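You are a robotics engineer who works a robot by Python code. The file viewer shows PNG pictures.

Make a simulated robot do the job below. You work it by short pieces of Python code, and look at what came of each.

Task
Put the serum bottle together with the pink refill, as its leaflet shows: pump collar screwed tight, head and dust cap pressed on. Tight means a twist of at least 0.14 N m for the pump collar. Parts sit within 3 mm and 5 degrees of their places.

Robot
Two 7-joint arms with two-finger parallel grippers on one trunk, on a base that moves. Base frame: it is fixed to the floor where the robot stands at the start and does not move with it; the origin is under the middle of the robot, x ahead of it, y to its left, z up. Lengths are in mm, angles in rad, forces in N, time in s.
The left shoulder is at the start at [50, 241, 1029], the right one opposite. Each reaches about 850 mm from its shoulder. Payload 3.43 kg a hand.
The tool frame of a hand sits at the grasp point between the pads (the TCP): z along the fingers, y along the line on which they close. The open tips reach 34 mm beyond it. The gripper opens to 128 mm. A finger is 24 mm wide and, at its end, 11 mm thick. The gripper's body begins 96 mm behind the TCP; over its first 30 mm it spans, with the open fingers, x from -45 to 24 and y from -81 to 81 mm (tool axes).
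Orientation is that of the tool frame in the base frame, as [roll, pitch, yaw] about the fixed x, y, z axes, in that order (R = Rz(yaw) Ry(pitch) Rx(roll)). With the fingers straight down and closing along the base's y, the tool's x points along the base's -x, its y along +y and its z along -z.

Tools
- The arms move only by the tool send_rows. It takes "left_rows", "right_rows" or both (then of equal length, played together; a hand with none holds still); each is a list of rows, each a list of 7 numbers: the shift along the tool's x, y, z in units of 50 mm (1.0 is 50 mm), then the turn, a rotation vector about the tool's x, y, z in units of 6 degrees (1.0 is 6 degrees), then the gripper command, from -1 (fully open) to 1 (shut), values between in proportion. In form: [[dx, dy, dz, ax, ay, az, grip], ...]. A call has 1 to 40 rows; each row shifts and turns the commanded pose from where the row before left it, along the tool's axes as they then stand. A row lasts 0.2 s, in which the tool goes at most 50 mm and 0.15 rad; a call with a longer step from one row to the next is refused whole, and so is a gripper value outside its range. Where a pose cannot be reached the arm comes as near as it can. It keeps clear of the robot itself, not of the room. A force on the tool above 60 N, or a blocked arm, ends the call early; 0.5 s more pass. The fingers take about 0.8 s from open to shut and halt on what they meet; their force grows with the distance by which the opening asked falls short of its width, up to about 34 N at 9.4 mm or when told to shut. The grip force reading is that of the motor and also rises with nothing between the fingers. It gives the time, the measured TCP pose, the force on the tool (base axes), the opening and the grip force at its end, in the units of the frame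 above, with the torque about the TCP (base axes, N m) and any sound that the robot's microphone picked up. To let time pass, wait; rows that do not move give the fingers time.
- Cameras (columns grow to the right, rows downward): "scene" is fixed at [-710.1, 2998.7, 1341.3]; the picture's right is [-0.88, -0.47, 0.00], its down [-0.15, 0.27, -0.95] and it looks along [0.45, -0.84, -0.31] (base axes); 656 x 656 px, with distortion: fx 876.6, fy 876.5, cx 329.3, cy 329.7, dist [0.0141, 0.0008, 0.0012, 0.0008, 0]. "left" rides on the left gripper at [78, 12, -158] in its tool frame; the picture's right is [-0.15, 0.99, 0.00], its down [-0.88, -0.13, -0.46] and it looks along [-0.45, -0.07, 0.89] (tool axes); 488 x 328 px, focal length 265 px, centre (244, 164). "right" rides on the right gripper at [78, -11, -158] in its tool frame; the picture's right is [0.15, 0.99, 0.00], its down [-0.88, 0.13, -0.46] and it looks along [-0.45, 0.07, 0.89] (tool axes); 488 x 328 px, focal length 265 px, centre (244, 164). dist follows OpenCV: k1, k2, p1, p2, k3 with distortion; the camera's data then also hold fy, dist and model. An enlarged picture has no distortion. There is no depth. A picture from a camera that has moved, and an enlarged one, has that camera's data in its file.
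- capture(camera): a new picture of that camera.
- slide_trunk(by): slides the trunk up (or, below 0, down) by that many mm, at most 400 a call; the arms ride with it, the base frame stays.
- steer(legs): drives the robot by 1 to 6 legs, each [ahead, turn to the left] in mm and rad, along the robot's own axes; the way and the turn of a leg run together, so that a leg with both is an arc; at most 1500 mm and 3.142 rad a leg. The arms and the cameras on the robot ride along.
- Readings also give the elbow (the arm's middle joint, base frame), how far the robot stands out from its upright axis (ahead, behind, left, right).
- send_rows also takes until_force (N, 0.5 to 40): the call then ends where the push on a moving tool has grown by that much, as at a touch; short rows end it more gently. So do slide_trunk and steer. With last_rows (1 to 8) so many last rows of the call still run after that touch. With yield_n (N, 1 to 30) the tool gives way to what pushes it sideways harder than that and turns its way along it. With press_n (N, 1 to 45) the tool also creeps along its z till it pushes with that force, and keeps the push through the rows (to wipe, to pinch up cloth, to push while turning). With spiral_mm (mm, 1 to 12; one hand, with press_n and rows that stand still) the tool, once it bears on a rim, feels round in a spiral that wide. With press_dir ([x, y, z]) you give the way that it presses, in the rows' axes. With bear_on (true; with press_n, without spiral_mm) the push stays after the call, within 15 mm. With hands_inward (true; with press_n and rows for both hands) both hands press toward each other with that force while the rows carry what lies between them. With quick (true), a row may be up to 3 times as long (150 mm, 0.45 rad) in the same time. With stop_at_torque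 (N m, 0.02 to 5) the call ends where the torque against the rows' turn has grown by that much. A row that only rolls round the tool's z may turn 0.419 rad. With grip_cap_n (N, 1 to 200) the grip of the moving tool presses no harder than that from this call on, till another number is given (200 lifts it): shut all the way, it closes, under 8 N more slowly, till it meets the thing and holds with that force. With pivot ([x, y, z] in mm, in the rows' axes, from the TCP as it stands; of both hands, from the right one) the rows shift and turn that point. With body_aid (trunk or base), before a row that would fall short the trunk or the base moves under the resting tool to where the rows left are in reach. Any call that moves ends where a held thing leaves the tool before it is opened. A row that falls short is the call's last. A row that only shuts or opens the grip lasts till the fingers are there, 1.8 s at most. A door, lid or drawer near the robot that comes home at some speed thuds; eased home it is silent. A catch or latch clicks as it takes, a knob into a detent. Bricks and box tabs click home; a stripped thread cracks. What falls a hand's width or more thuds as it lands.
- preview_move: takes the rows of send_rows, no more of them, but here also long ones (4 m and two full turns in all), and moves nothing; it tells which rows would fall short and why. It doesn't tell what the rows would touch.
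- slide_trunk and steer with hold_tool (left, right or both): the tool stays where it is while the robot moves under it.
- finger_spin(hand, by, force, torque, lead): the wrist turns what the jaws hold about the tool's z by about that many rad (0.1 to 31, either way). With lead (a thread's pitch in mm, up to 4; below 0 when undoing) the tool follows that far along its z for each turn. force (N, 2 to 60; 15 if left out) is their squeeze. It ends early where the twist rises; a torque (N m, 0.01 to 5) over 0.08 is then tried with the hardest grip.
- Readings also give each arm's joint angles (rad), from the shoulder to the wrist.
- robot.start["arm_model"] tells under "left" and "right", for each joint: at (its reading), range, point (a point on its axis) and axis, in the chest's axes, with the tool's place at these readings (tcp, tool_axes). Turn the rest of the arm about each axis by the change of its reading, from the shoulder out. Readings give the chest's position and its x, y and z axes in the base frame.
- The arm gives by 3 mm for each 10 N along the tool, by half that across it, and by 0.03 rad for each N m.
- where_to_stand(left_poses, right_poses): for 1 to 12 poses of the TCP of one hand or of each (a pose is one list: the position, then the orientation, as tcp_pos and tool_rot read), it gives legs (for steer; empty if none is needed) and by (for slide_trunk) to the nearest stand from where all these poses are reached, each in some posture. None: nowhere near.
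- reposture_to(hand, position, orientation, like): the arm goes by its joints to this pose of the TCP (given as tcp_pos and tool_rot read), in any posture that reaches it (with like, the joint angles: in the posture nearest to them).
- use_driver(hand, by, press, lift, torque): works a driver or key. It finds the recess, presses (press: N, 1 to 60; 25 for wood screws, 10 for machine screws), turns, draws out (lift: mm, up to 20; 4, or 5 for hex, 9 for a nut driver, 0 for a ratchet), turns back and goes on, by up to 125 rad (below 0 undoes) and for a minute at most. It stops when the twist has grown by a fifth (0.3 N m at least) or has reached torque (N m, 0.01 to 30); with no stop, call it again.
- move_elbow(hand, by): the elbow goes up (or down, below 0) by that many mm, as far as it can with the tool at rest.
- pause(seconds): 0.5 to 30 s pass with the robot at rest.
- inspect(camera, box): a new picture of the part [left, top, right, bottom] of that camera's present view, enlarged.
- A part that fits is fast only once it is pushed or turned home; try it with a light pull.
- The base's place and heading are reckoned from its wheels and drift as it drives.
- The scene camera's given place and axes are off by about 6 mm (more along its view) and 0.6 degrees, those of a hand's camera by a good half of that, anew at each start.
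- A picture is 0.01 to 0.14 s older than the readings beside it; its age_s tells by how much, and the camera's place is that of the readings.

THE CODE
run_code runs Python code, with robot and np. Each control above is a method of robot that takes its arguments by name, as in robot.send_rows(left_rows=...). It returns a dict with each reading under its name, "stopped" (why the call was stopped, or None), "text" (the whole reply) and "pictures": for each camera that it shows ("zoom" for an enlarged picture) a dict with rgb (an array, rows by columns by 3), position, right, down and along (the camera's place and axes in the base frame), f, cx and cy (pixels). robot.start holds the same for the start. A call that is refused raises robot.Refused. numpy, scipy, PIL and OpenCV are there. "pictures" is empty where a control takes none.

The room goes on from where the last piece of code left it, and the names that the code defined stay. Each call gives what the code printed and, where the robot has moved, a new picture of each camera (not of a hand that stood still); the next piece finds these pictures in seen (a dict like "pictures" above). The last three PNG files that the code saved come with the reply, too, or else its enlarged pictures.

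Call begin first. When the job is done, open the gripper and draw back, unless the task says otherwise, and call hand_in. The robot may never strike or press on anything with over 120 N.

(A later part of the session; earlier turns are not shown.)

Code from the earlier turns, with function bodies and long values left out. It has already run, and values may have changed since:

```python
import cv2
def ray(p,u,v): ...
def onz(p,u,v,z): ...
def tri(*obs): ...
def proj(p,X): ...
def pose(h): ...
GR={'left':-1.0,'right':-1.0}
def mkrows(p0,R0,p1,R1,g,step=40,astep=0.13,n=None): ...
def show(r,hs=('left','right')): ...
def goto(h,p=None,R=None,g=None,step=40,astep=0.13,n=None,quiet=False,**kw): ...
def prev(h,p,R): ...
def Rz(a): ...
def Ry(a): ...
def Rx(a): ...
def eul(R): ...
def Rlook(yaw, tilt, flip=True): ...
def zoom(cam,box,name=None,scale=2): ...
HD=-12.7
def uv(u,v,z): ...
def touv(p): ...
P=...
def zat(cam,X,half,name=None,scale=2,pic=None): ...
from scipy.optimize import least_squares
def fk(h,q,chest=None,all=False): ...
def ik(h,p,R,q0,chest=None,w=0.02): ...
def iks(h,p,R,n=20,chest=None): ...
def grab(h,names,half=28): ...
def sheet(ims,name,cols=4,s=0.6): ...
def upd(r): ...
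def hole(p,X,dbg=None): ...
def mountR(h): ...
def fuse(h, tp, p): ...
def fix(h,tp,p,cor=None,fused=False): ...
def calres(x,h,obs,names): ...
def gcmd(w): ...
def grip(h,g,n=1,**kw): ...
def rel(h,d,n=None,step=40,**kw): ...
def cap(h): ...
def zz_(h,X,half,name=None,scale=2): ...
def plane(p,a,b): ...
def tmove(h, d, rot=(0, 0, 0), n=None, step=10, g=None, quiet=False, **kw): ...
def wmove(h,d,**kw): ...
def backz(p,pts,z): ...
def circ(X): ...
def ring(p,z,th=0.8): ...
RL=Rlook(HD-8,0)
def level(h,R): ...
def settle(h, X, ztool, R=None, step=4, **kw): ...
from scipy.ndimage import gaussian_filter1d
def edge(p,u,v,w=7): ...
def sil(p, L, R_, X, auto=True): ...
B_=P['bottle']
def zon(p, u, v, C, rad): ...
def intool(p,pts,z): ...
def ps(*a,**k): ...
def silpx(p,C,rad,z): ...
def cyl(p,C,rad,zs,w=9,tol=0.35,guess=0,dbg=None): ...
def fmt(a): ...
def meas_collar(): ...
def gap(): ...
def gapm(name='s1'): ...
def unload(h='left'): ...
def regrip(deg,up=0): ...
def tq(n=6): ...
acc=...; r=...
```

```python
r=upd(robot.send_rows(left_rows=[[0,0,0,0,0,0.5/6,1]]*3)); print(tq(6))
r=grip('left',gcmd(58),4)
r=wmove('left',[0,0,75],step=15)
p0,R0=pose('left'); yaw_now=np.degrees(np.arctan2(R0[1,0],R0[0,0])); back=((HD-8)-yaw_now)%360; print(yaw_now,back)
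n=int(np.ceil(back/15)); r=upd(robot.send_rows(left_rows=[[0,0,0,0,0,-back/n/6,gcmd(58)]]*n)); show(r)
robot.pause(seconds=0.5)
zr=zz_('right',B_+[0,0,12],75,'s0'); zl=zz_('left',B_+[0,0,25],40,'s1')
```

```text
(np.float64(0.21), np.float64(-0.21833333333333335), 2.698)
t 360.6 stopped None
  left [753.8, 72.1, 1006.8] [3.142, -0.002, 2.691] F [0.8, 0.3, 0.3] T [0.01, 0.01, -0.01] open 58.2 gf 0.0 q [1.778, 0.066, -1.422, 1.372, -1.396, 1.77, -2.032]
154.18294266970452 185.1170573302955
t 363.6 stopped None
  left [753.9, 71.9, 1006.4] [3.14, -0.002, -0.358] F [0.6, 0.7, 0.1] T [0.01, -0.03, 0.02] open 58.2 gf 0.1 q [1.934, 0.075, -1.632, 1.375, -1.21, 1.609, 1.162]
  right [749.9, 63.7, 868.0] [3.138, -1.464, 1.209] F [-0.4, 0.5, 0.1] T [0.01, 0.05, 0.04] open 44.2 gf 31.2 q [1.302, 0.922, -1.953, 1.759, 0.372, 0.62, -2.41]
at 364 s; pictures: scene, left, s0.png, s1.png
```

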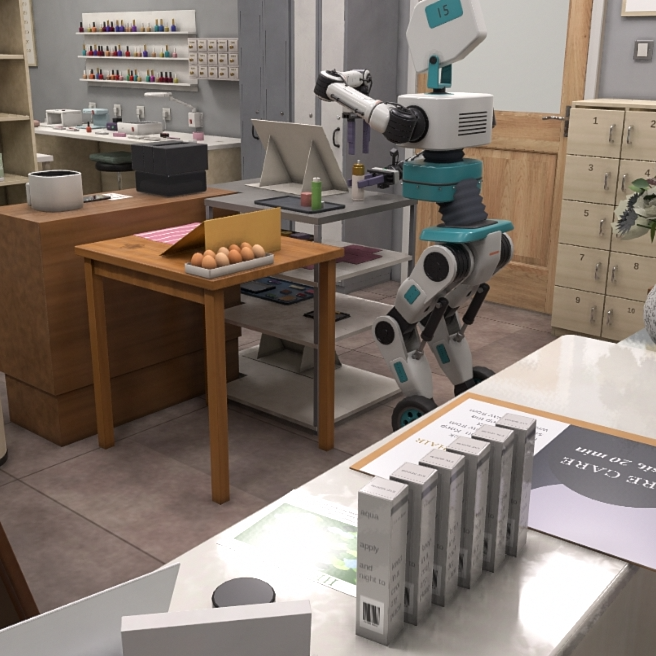

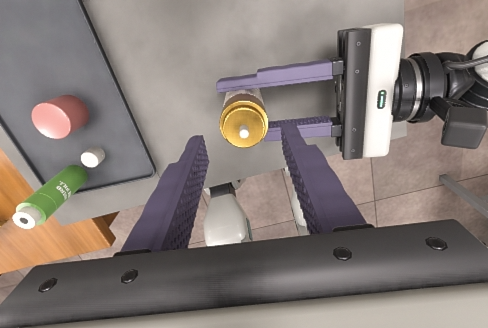

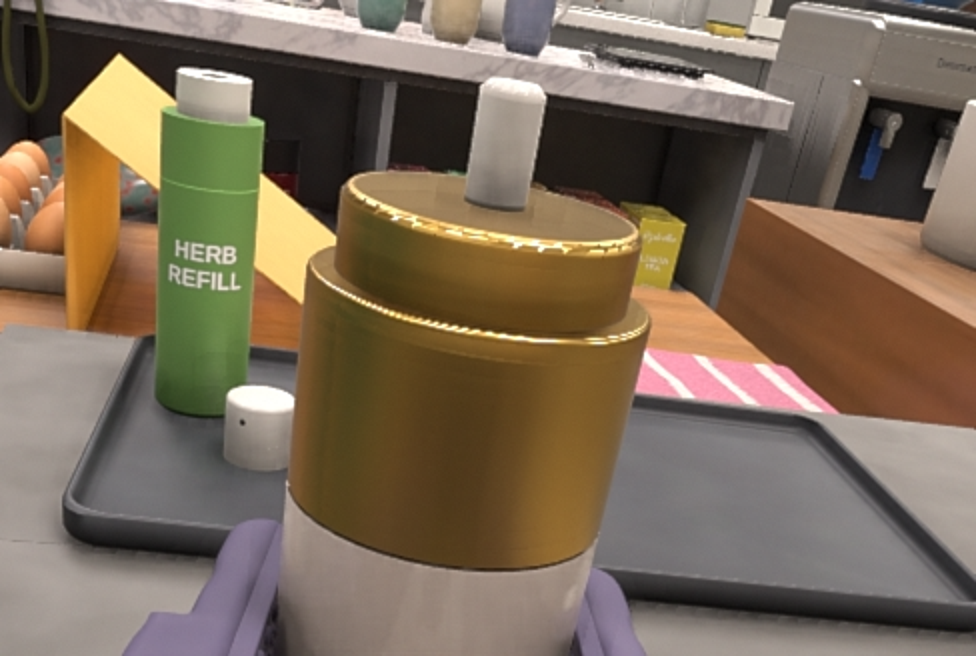

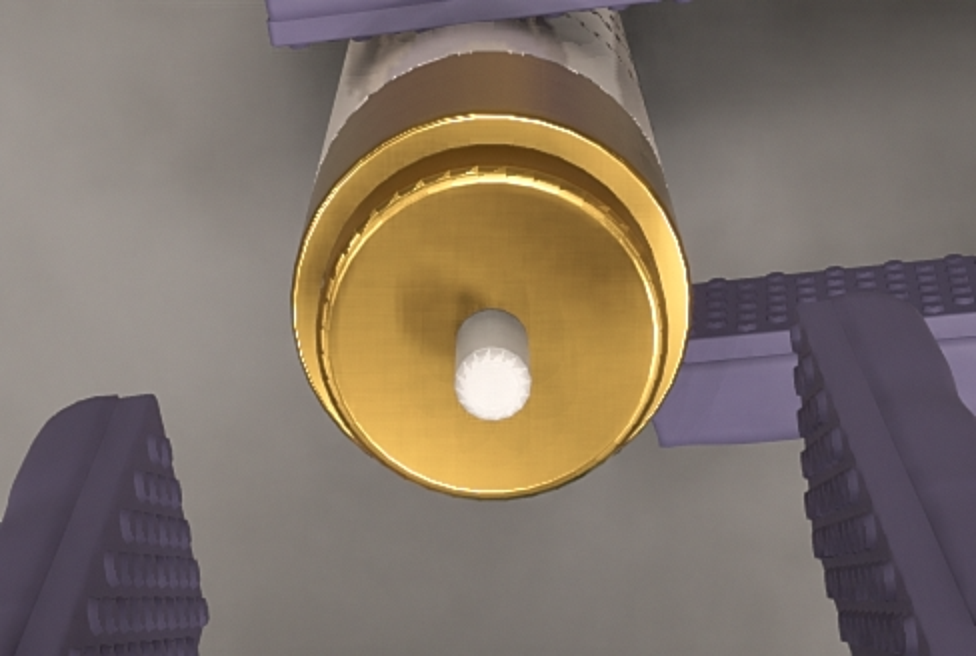

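```python
STEM,e=tri((zl,493,384),(zr,513,86)); print(STEM,e,'collar top',zon(zr,497,210,STEM,4),'stem top',zon(zr,513,86,STEM,0))
RH=Rlook(HD-30,0)
P['head']=uv(107,442.5,824.5)
r=goto('left',uv(107,442.5,1000),RH,g=gcmd(36),step=25)
r=goto('left',uv(107,442.5,962),RH,step=15)
robot.pause(seconds=0.5)
zl=zz_('left',P['head'],30,'s0'); zr=zz_('right',P['head']-[0,0,10],28,'s1')
```

```text
[751.407  72.097 948.084] [1.0, 1.0] collar top 934.9 stem top 948.4
t 366.6 stopped None
  left [783.6, 304.4, 1000.4] [3.14, -0.006, -0.755] F [1.1, 0.7, -0.5] T [0.0, -0.01, 0.02] open 35.8 gf 0.1 q [1.944, 0.806, -1.635, 1.888, -1.262, 1.681, 0.559]
t 367.6 stopped None
  left [786.0, 304.3, 961.8] [-3.14, 0.008, -0.738] F [0.4, 0.3, 0.0] T [0.01, 0.0, 0.0] open 35.8 gf 0.0 q [1.876, 0.81, -1.672, 1.915, -1.33, 1.62, 0.585]
at 368 s; pictures: scene, left, s0.png, s1.png
```

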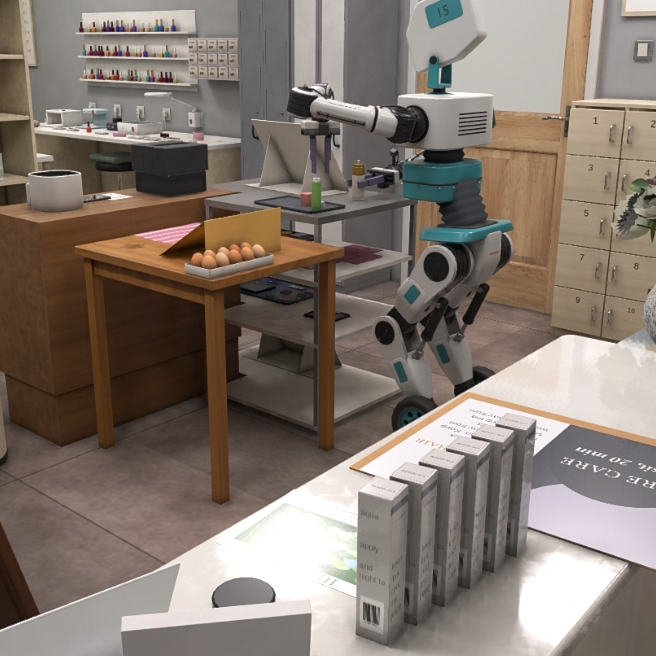

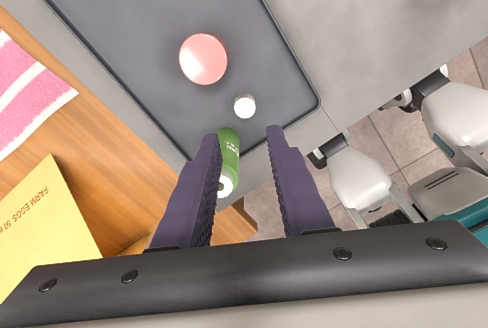

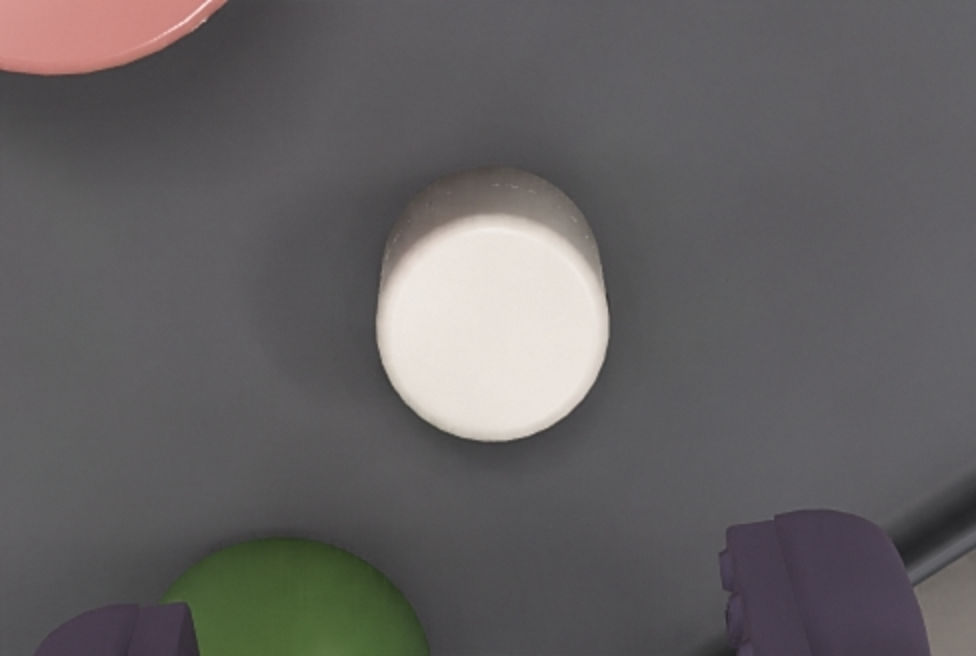

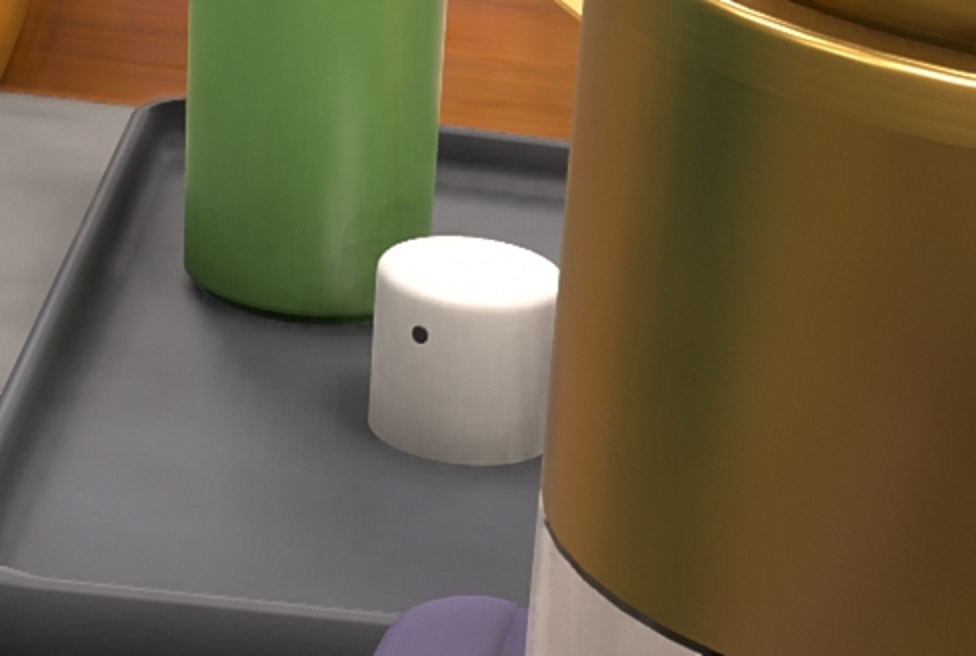

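```python
pts=[(376,325),(392,385),(440,430),(495,442),(560,420),(600,370),(610,325)]
for zc in (821,823): print(zc,circ(backz(zl,pts,zc)))
c,rad,_=circ(backz(zl,pts,822.5)); Hc=np.r_[c,824]
print('top',zon(zr,470,268,Hc,0),'bottom',zon(zr,460,462,Hc,rad),touv(Hc))
zg=zz_('left',P['green'],30,'s0'); zc_=zz_('left',uv(172,441,845),40,'s1')
m=(zc_['rgb'][...,0].astype(int)-zc_['rgb'][...,2]>30)|(zc_['rgb'].min(2)>200)
for n,X in dict(green=P['green'],cap=uv(172,441,845)).items(): print(n,RH.T@(X-Hc))
```

```text
821 (array([783.619, 305.274]), np.float64(12.182644541621114), np.float64(0.04748372797868284))
823 (array([783.975, 304.849]), np.float64(12.100950885942243), np.float64(0.0471653144099919))
top 822.4 bottom 801.0 [106.064 443.114 824.   ]
green [-42.241 -28.866 -91.705]
cap [ 58.159 -31.137 -21.   ]
at 368 s; pictures: s0.png, s1.png
```

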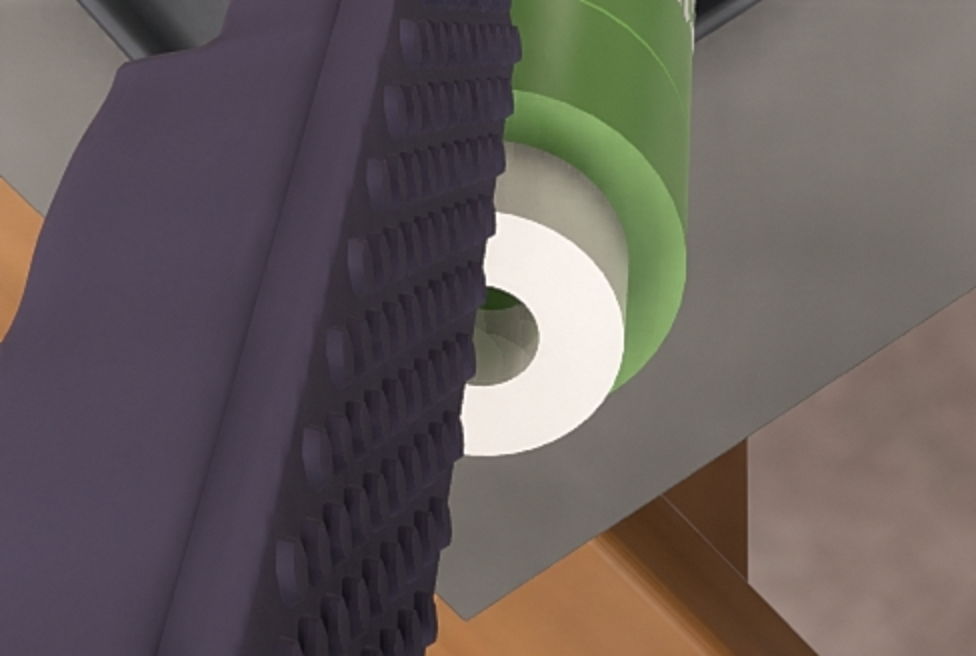

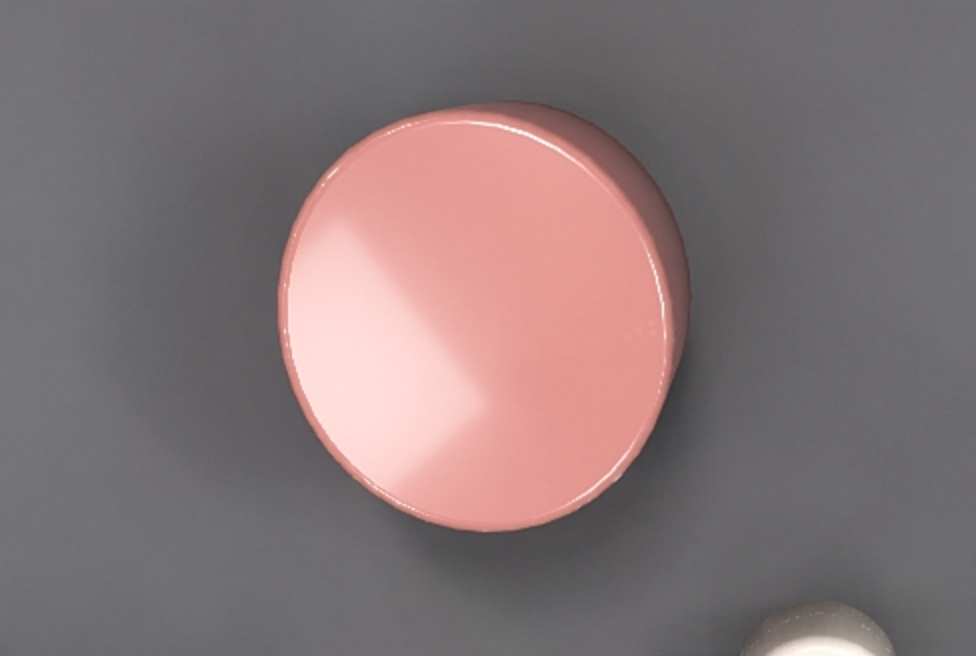

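```python
r=settle('left',Hc,60,RH,step=10,until_force=4)
robot.pause(seconds=0.5)
r=settle('left',Hc,20.5,RH,step=4,until_force=4)
robot.pause(seconds=0.5)
zl=zz_('left',Hc,36,'s0'); zr=zz_('right',Hc-[0,0,5],28,'s1'); print(level('left',RH),zl['tp'][0])
```

```text
t 371.6 stopped None
  left [785.8, 304.9, 882.9] [-3.141, -0.001, -0.747] F [0.5, 0.0, 0.3] T [-0.04, -0.03, -0.03] open 35.8 gf 0.1 q [1.728, 0.829, -1.742, 1.967, -1.494, 1.478, 0.599]
t 374.6 stopped None
  left [781.9, 304.5, 845.5] [-3.141, -0.001, -0.747] F [0.5, -0.9, -0.1] T [0.02, -0.02, -0.01] open 35.8 gf 0.1 q [1.662, 0.826, -1.796, 1.965, -1.574, 1.4, 0.609]
[ 0.001 -0.046 -0.059] [782.085 304.939 845.518]
at 375 s; pictures: scene, left, s0.png, s1.png
```

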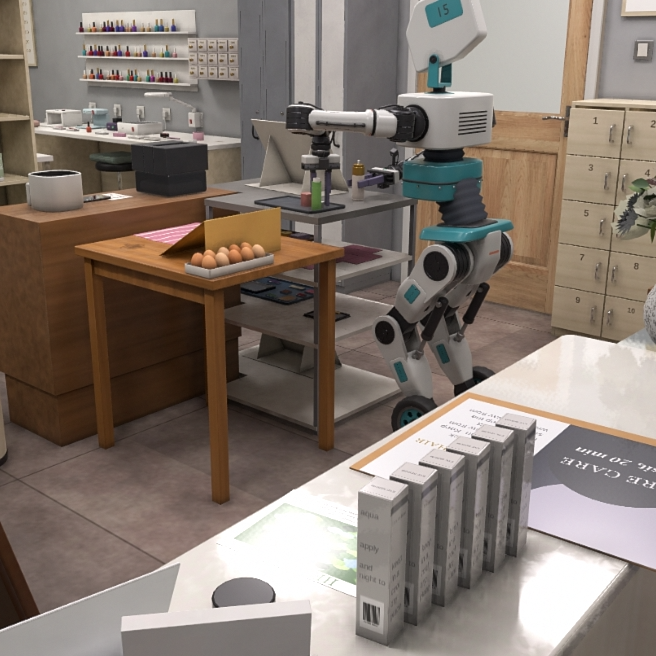

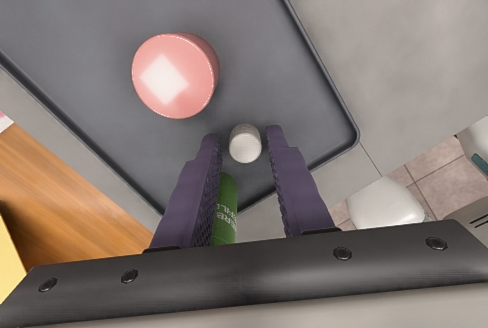

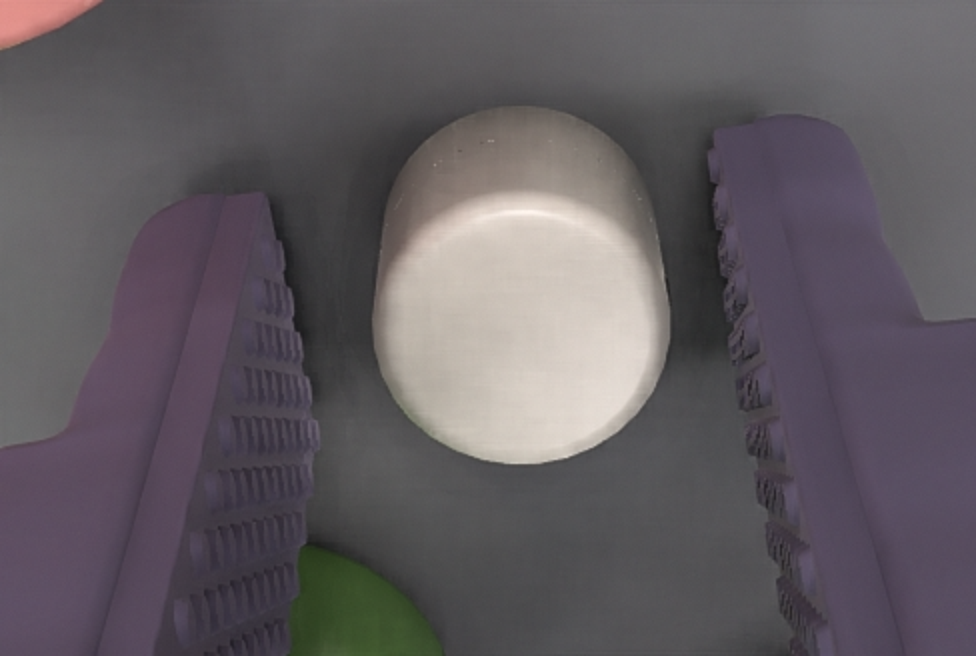

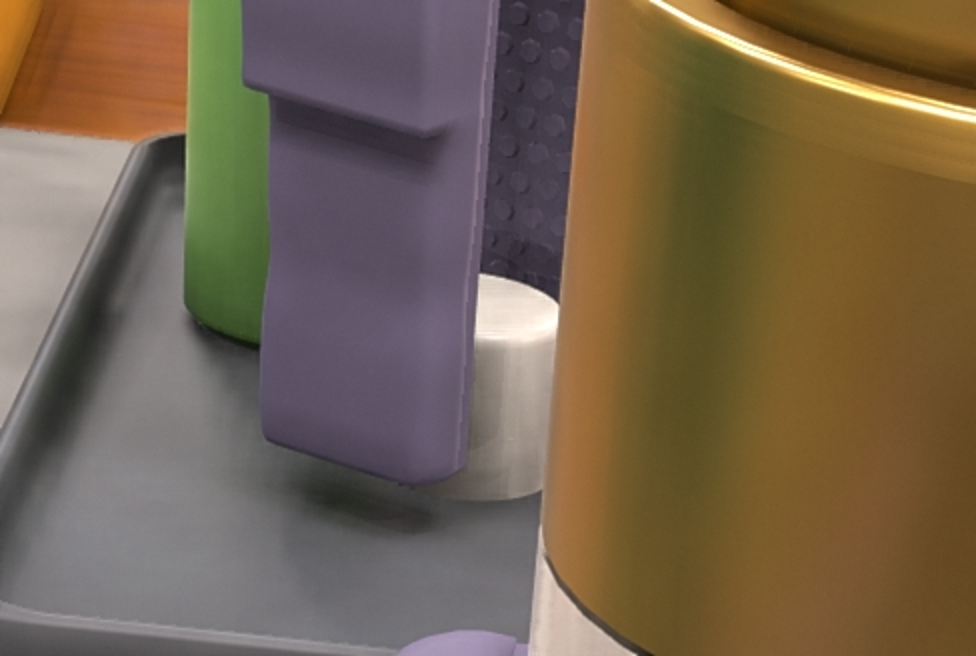

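```python
pts=[(373,325),(390,392),(440,441),(520,464),(600,437),(655,378),(670,325)]
for zc in (822,823): print(intool(zl,pts,zc))
o,_,_=intool(zl,pts,822.7)
r=tmove('left',[o[0]*0.8,o[1]*0.8,1.2],n=2,quiet=True)
r=upd(robot.send_rows(left_rows=[[0,0,0,0,0,0,gcmd(w)] for w in (32,28,28)]))
r=grip('left',1,grip_cap_n=28); r=upd(robot.pause(seconds=0.6)); show(r,['left'])
zh=zz_('left',Hc,36,'s0'); Zg=zh['tp'][0][2]; print(Zg)
r=wmove('left',[0,0,20],step=5,quiet=True)
r=wmove('left',[0,0,160],step=20)
r=goto('left',[*STEM[:2],1020],RL,step=25)
robot.pause(seconds=0.5)
HB=Zg-802   # head's lower edge below the TCP
r=settle('left',[*STEM[:2],953],HB,RL,step=6)
robot.pause(seconds=0.5)
zl=zz_('left',STEM,40,'s1'); zr=zz_('right',STEM,36,'s2')
```

```text
(array([ 0.259,  1.011, 23.519]), np.float64(12.08), np.float64(0.15))
(array([ 0.692,  1.069, 22.519]), np.float64(12.01), np.float64(0.15))
t 378.3 stopped None
  left [782.9, 306.2, 844.5] [-3.141, -0.001, -0.747] F [-0.1, 0.1, -0.3] T [-0.02, -0.01, 0.0] open 22.8 gf 25.3 q [1.66, 0.824, -1.796, 1.967, -1.578, 1.4, 0.613]
844.9414767140786
t 381.9 stopped None
  left [783.0, 304.6, 1024.6] [3.141, -0.001, -0.747] F [0.0, 0.1, 0.0] T [-0.05, 0.04, 0.0] open 22.8 gf 25.2 q [1.939, 0.792, -1.562, 1.859, -1.243, 1.752, 0.574]
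t 384.3 stopped None
  left [751.6, 72.6, 1018.7] [-3.14, 0.001, -0.362] F [-0.2, -0.1, 0.2] T [-0.03, -0.02, 0.0] open 22.8 gf 25.3 q [1.923, 0.075, -1.583, 1.367, -1.227, 1.655, 1.166]
t 385.8 stopped None
  left [750.9, 71.8, 997.1] [-3.14, 0.001, -0.361] F [0.6, 0.1, -0.8] T [0.01, 0.01, 0.02] open 22.8 gf 25.0 q [1.902, 0.077, -1.6, 1.386, -1.243, 1.63, 1.175]
at 386 s; pictures: scene, left, s0.png, s1.png, s2.png
```

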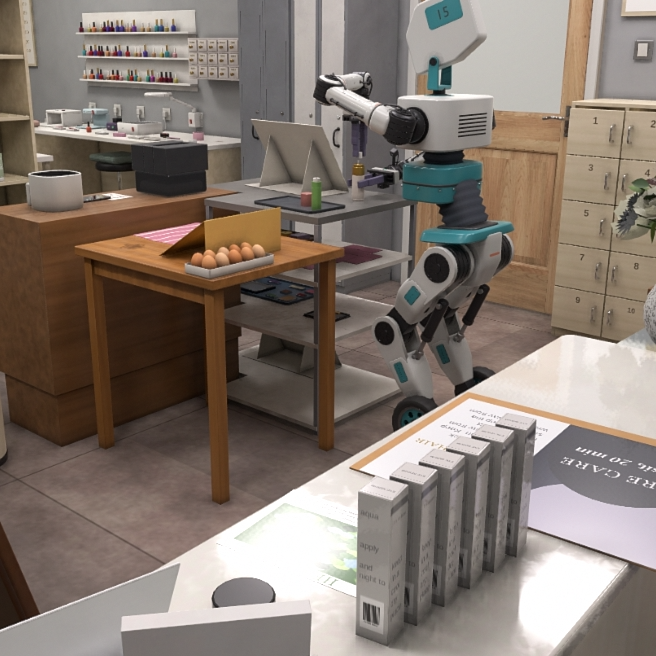

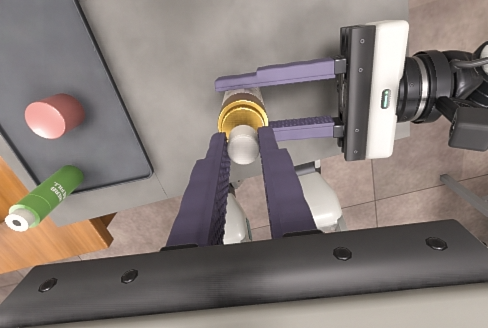

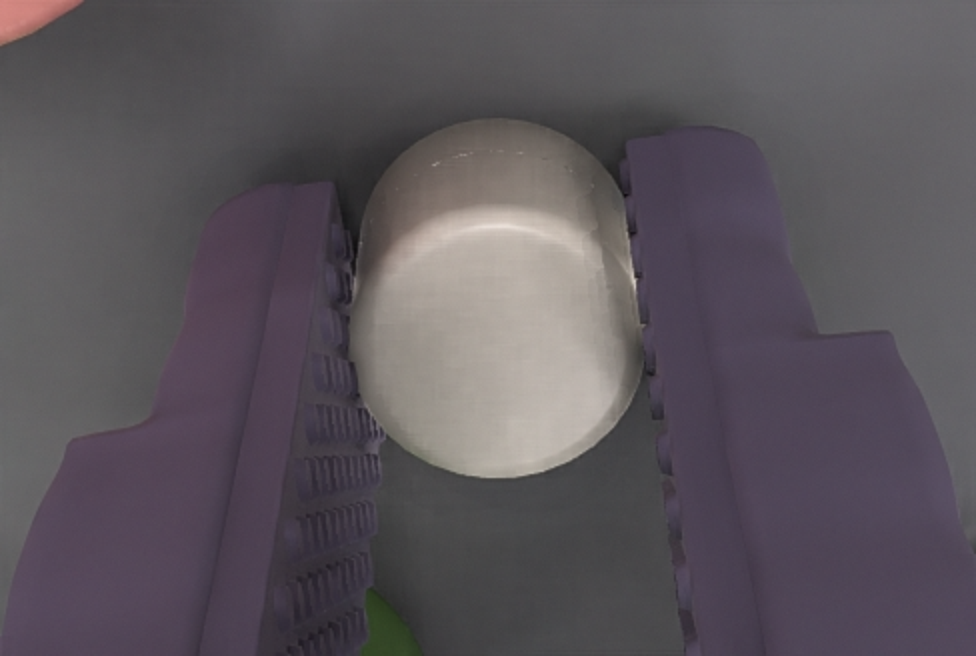

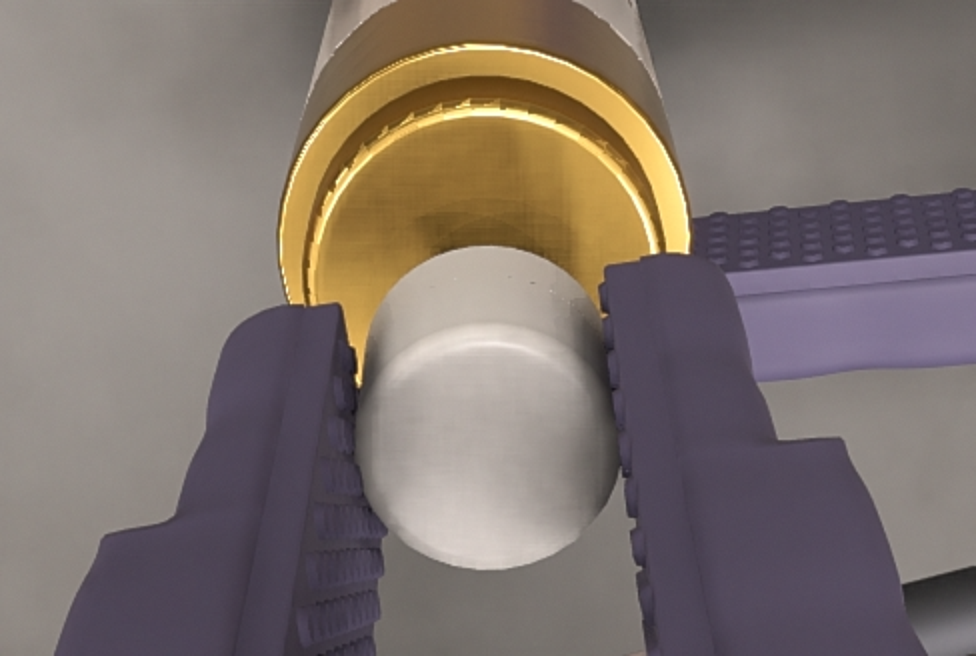

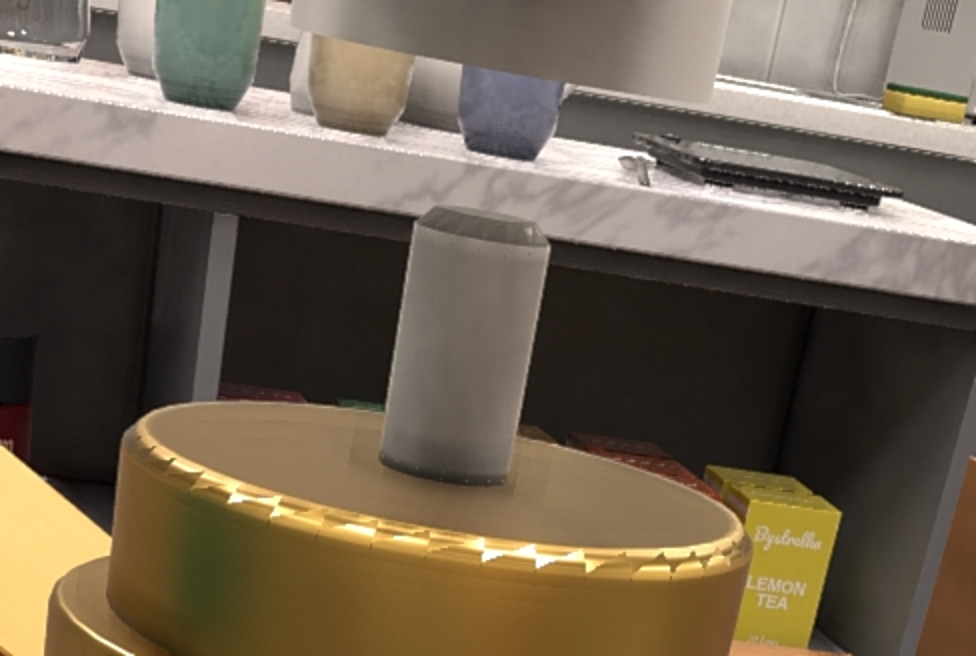

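```python
r=wmove('left',[0,0,-6],step=1.5,quiet=True)
def arcfit(p,C,rad,z,angs,w=10,dbg=None):
    # fit the lower-edge arc facing the camera; returns centre at height z with known radius
    dv=np.array(C)[:2]-p['position'][:2]; f=dv/np.linalg.norm(dv); l=np.array([-f[1],f[0]]); pts=[]
    im=p['rgb'].astype(np.float32)
    for a in np.radians(angs):
        dr=-f*np.cos(a)+l*np.sin(a); rs=np.arange(rad-w/5,rad+w/5,0.02)
        px=np.array([proj(p,[*(np.array(C)[:2]+x*dr),z]) for x in rs]).astype(np.float32)
        col=cv2.remap(im,px[:,0][None],px[:,1][None],cv2.INTER_LINEAR)[0]
        g=np.linalg.norm(gaussian_filter1d(col,5,axis=0,order=1),axis=1); i=np.argmax(g); pts.append(px[i])
        if dbg is not None: cv2.circle(dbg,tuple(int(round(x)) for x in px[i]),2,(255,0,0),-1)
    X=backz(p,pts,z)[:,:2]
    s=least_squares(lambda c:np.linalg.norm(X-c[:2],axis=1)-c[2],np.r_[np.array(C)[:2],rad],loss='soft_l1',f_scale=0.05)
    return dict(off=float((s.x[:2]-np.array(C)[:2])@l),z=z,n=len(X),sd=float(np.median(np.abs(s.fun))),k=0,l=np.r_[l,0],r=s.x[2])
def meas_head():
    robot.pause(seconds=0.5)
    zr=zz_('right',STEM,36); zl=zz_('left',STEM-[0,0,15],45); zb_=zl['tp'][0][2]-HB
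    dr=zr['rgb'].copy(); dl=zl['rgb'].copy()
    a=cyl(zr,STEM,12.0,np.arange(zb_+2.5,zb_+7,0.5),24,guess=0.8,dbg=dr); b=cyl(zr,STEM,4.0,np.arange(936,946,1),24,guess=0.8,dbg=dr)
    c=arcfit(zl,STEM,12.0,zb_,np.arange(-60,61,6),dbg=dl); d=cyl(zl,STEM,23.1,np.arange(850,921,2),14,guess=0,dbg=dl)
    print('bottom z %.1f'%zb_,fmt(a),fmt(b),fmt(c),'r %.2f'%c['r'],fmt(d)); sheet([dr,dl],'s0',2,0.62)
    e=np.linalg.solve(np.array([a['l'][:2],c['l'][:2]]),[b['off']-a['off'],d['off']+d['k']*(c['z']-d['z'])*0.8-c['off']]); print('need',e); return np.r_[e,0]
e=meas_head()
```

```text
bottom z 948.2 [0.65 @953 n9 sd0.02 k0.0000] [0.56 @940 n10 sd0.01 k-0.0016] [-1.04 @948 n21 sd0.01 k0.0000] r 12.19 [-0.95 @884 n13 sd0.06 k0.0029]
need [-0.017 -0.264]
at 388 s; pictures: scene, left, s0.png
```

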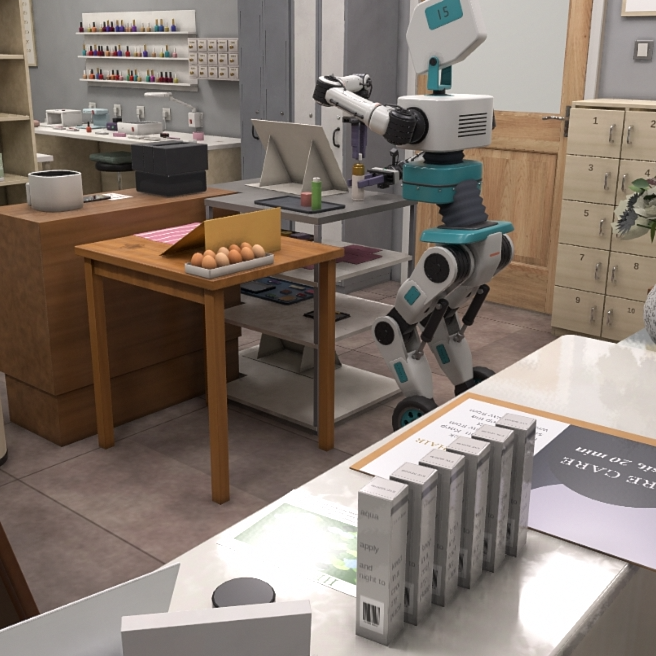

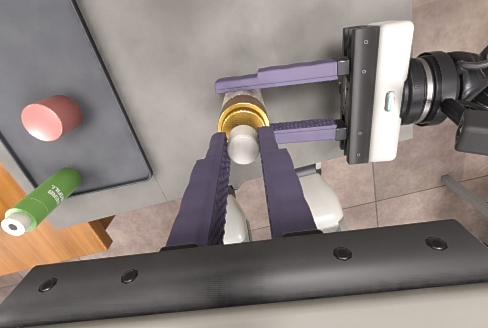

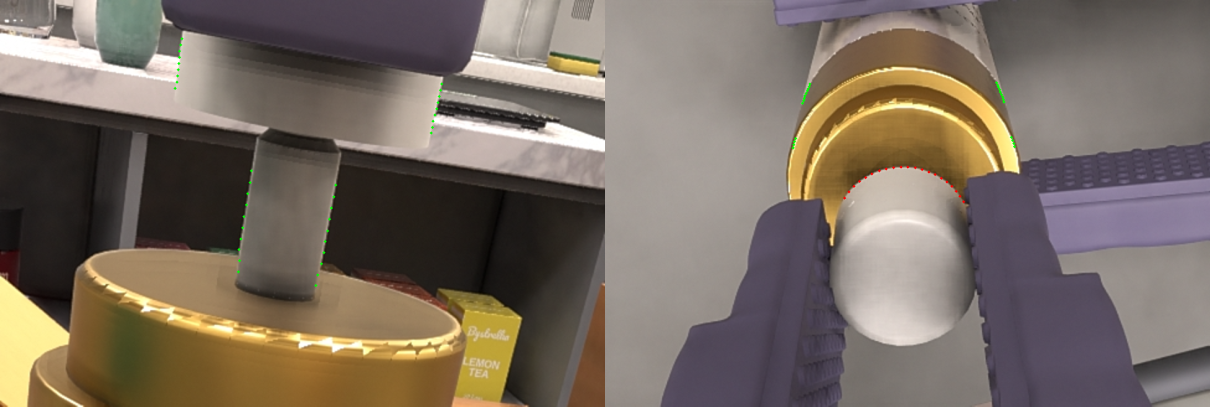

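```python
r=wmove('left',[0,-0.15,-14],step=0.7,until_force=4)
robot.pause(seconds=0.5)
zr=zz_('right',STEM-[0,0,5],40,'s1'); print(cap('left')['tp'][0])
```

```text
t 390.0 stopped stopped in row 8 (left hand): the force on the tool changed by as much as was asked; the commanded pose now lies on the row's line, as far along as the tool got
  left [751.5, 72.5, 987.5] [-3.14, 0.001, -0.361] F [0.3, -1.8, 0.0] T [0.0, 0.0, -0.03] open 22.8 gf 25.0 q [1.888, 0.08, -1.609, 1.398, -1.255, 1.614, 1.18]
[751.607  71.791 987.424]
at 391 s; pictures: scene, s1.png
```

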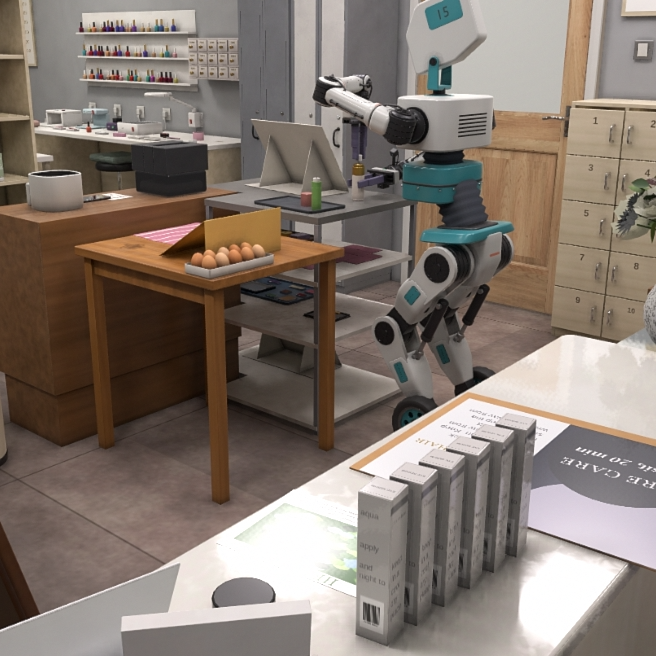

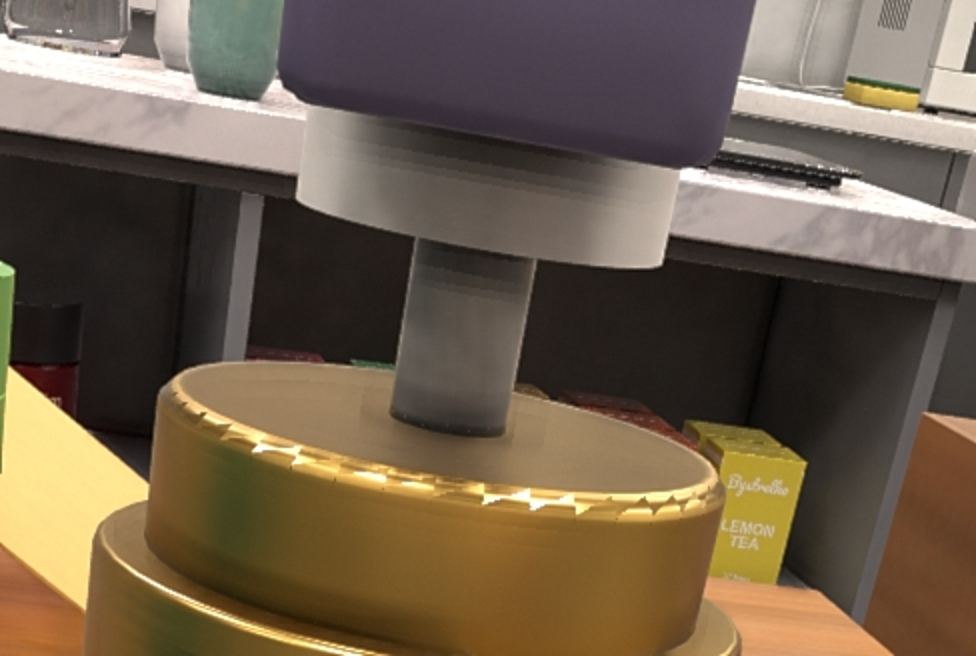

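```python
print('head bottom',zon(zr,470,247,STEM,12),'collar top',zon(zr,448,436,STEM,4))
for f in (8,14):
    r=upd(robot.send_rows(left_rows=[[0,0,0,0,0,0,1]]*10,press_n=f)); show(r,['left'])
    zr=zz_('right',STEM-[0,0,5],40,'s%d'%(f>10))
```

```text
head bottom 947.0 collar top 934.8
t 392.7 stopped None
  left [752.0, 72.5, 985.9] [-3.14, -0.001, -0.361] F [0.3, 0.5, 8.5] T [0.0, -0.03, -0.01] open 22.8 gf 25.9 q [1.885, 0.08, -1.613, 1.401, -1.258, 1.609, 1.182]
  >> heard: snap
t 394.9 stopped None
  left [750.9, 71.1, 980.9] [-3.141, -0.002, -0.36] F [0.6, 1.7, 14.0] T [0.07, -0.04, 0.04] open 22.8 gf 25.5 q [1.878, 0.082, -1.618, 1.407, -1.265, 1.6, 1.185]
at 395 s; pictures: scene, left, s0.png, s1.png
```

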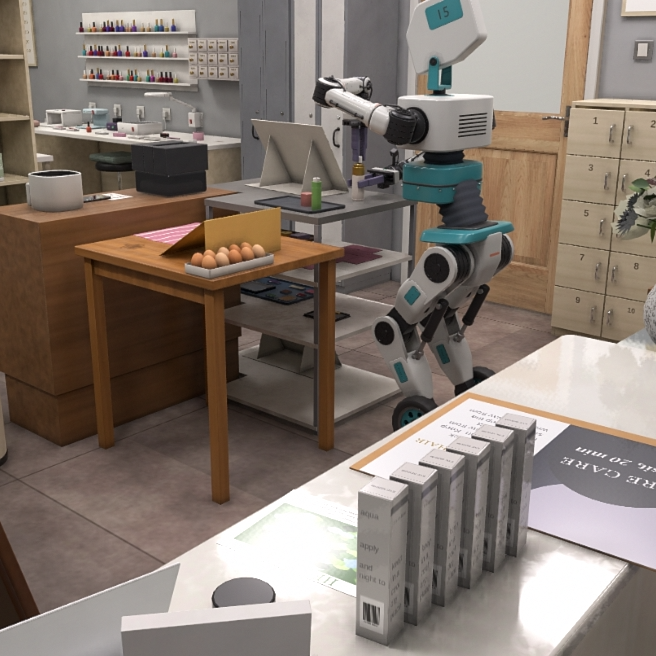

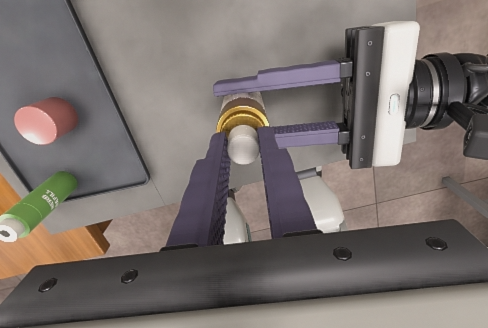

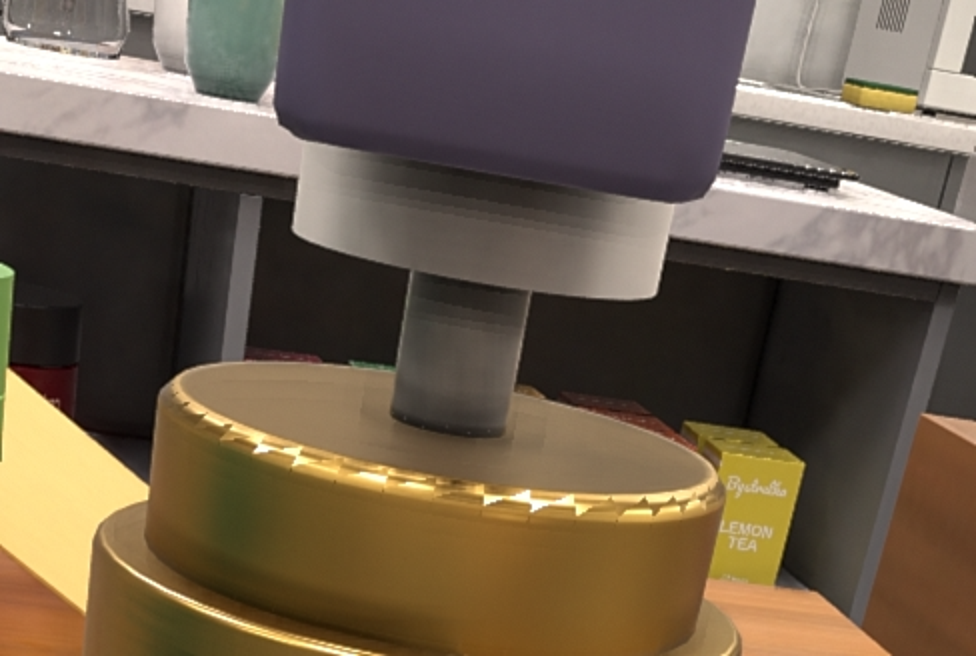

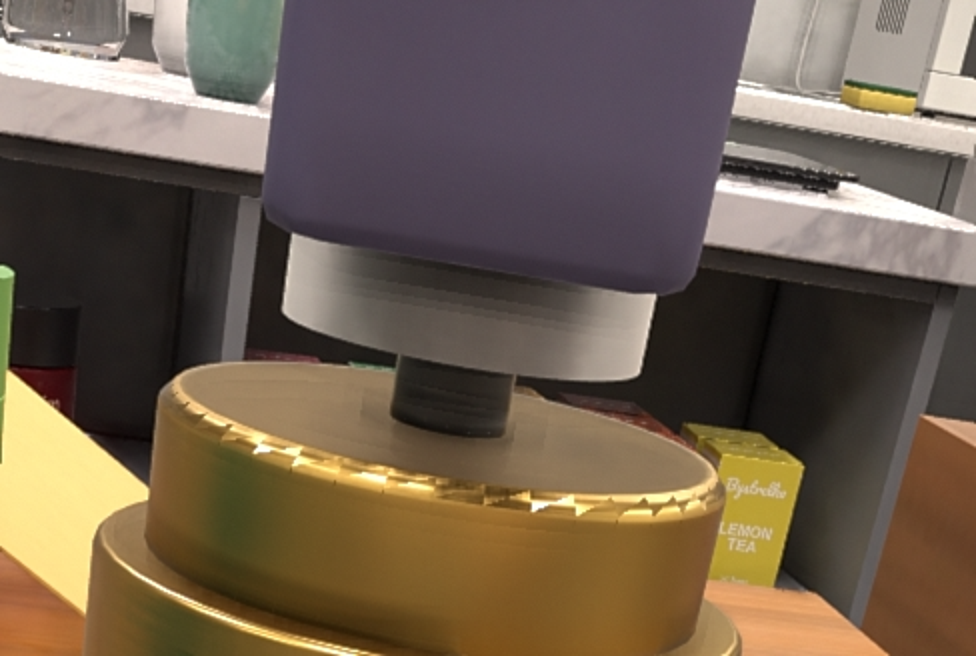

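```python
print('head bottom',zon(zr,455,366,STEM,12),'collar top',zon(zr,448,436,STEM,4))
r=upd(robot.send_rows(left_rows=[[0,0,0,0,0,0,1]]*8,press_n=20)); show(r,['left'])
zr=zz_('right',STEM-[0,0,5],40,'s0')
r=upd(robot.pause(seconds=0.6)); fz=r['left_mean force'][2]; print(fz)
r=tmove('left',[0,0,-0.27*fz],n=4,quiet=True)
for k in range(8):
    r=upd(robot.pause(seconds=0.6)); fz=r['left_mean force'][2]; print(round(fz,1),r['left_tcp_pos'])
    if fz<-2.0: break
    r=tmove('left',[0,0,-0.35],n=1,quiet=True)
zr=zz_('right',STEM-[0,0,5],40,'s1')
```

```text
head bottom 940.1 collar top 934.6
t 396.7 stopped None
  left [751.0, 71.1, 980.7] [3.137, -0.002, -0.36] F [-1.0, 2.1, 19.5] T [0.05, 0.04, 0.05] open 22.8 gf 25.3 q [1.876, 0.084, -1.616, 1.407, -1.267, 1.599, 1.183]
20.32
8.4 [750.9, 71.2, 980.8]
8.5 [750.9, 71.2, 980.8]
6.5 [751.2, 71.3, 980.8]
6.3 [751.2, 71.3, 980.8]
6.6 [751.0, 71.2, 980.8]
6.3 [751.0, 71.2, 980.8]
4.4 [751.0, 71.2, 980.8]
5.1 [751.0, 71.1, 980.8]
at 406 s; pictures: scene, s0.png, s1.png
```

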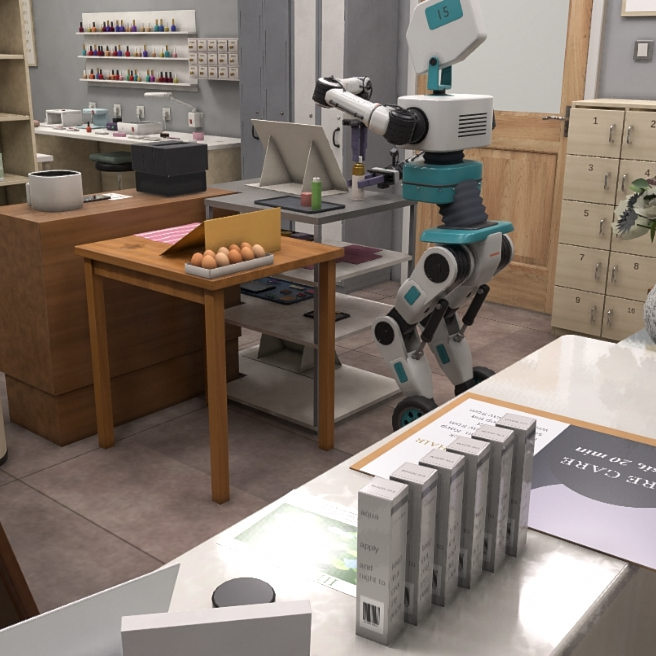

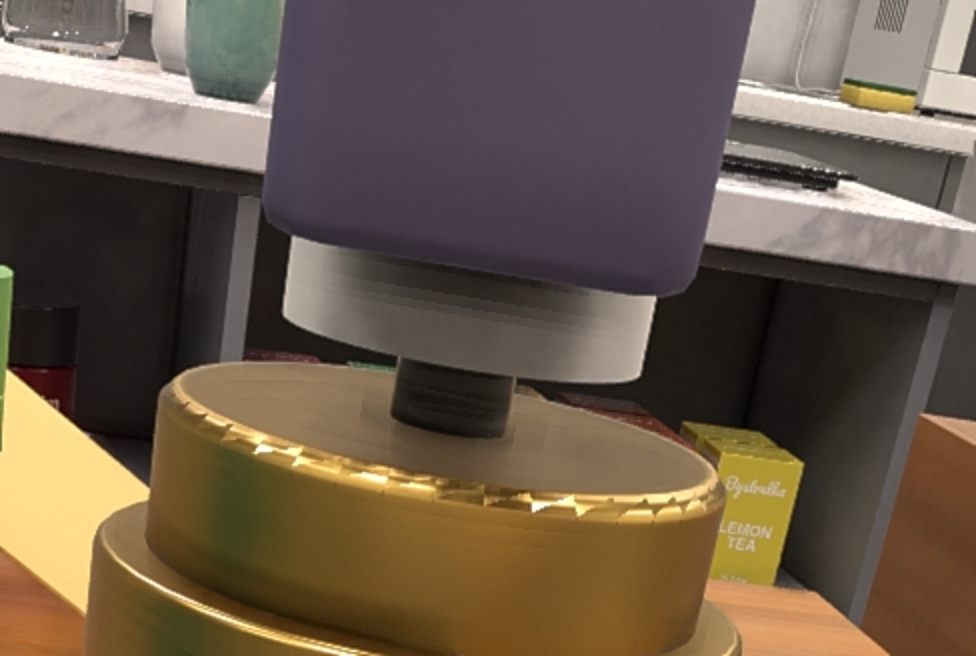

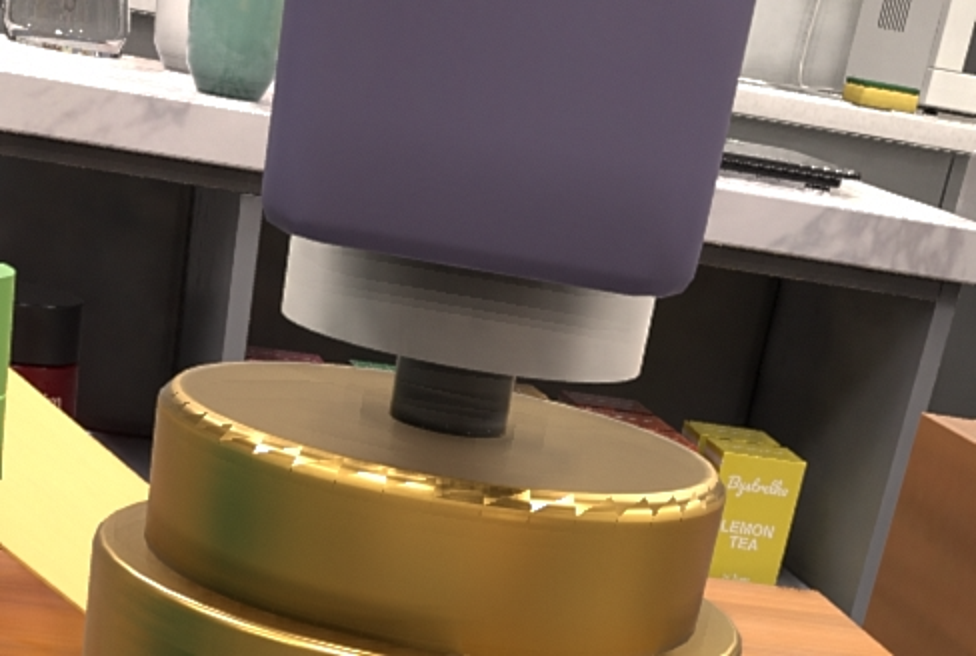

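```python
for k in range(12):
    r=tmove('left',[0,0,-0.7],n=1,quiet=True)
    r=upd(robot.pause(seconds=0.6)); fz=r['left_mean force'][2]; print(round(fz,1),r['left_tcp_pos'],r['right_mean force'])
    if fz<-1.7: break
zr=zz_('right',STEM-[0,0,5],40,'s0')
r=tmove('left',[0,0,0.8],n=1,quiet=True)
r=upd(robot.send_rows(left_rows=[[0,0,0,0,0,0,gcmd(w)] for w in (20,24,30,40,50,50)])); GR['left']=gcmd(50)
r=wmove('left',[0,0,45],step=12)
robot.pause(seconds=0.5)
zr=zz_('right',STEM-[0,0,10],62,'s1')
zs=zoom('scene',[330,145,390,205],'s2',1)
```

```text
2.6 [751.0, 71.2, 980.9] [-0.75, -0.28, -0.28]
0.7 [751.1, 71.2, 980.9] [-1.18, -0.25, 0.04]
-0.1 [751.1, 71.1, 980.9] [-0.67, -0.48, -0.27]
-2.4 [751.2, 71.1, 981.2] [-0.35, -0.07, 0.06]
t 413.4 stopped None
  left [751.6, 73.0, 1027.3] [3.138, 0.0, -0.361] F [0.0, -1.5, -0.4] T [0.02, 0.01, -0.03] open 50.0 gf 0.2 q [1.944, 0.07, -1.566, 1.344, -1.213, 1.681, 1.155]
at 414 s; pictures: scene, left, s0.png, s1.png, s2.png
```

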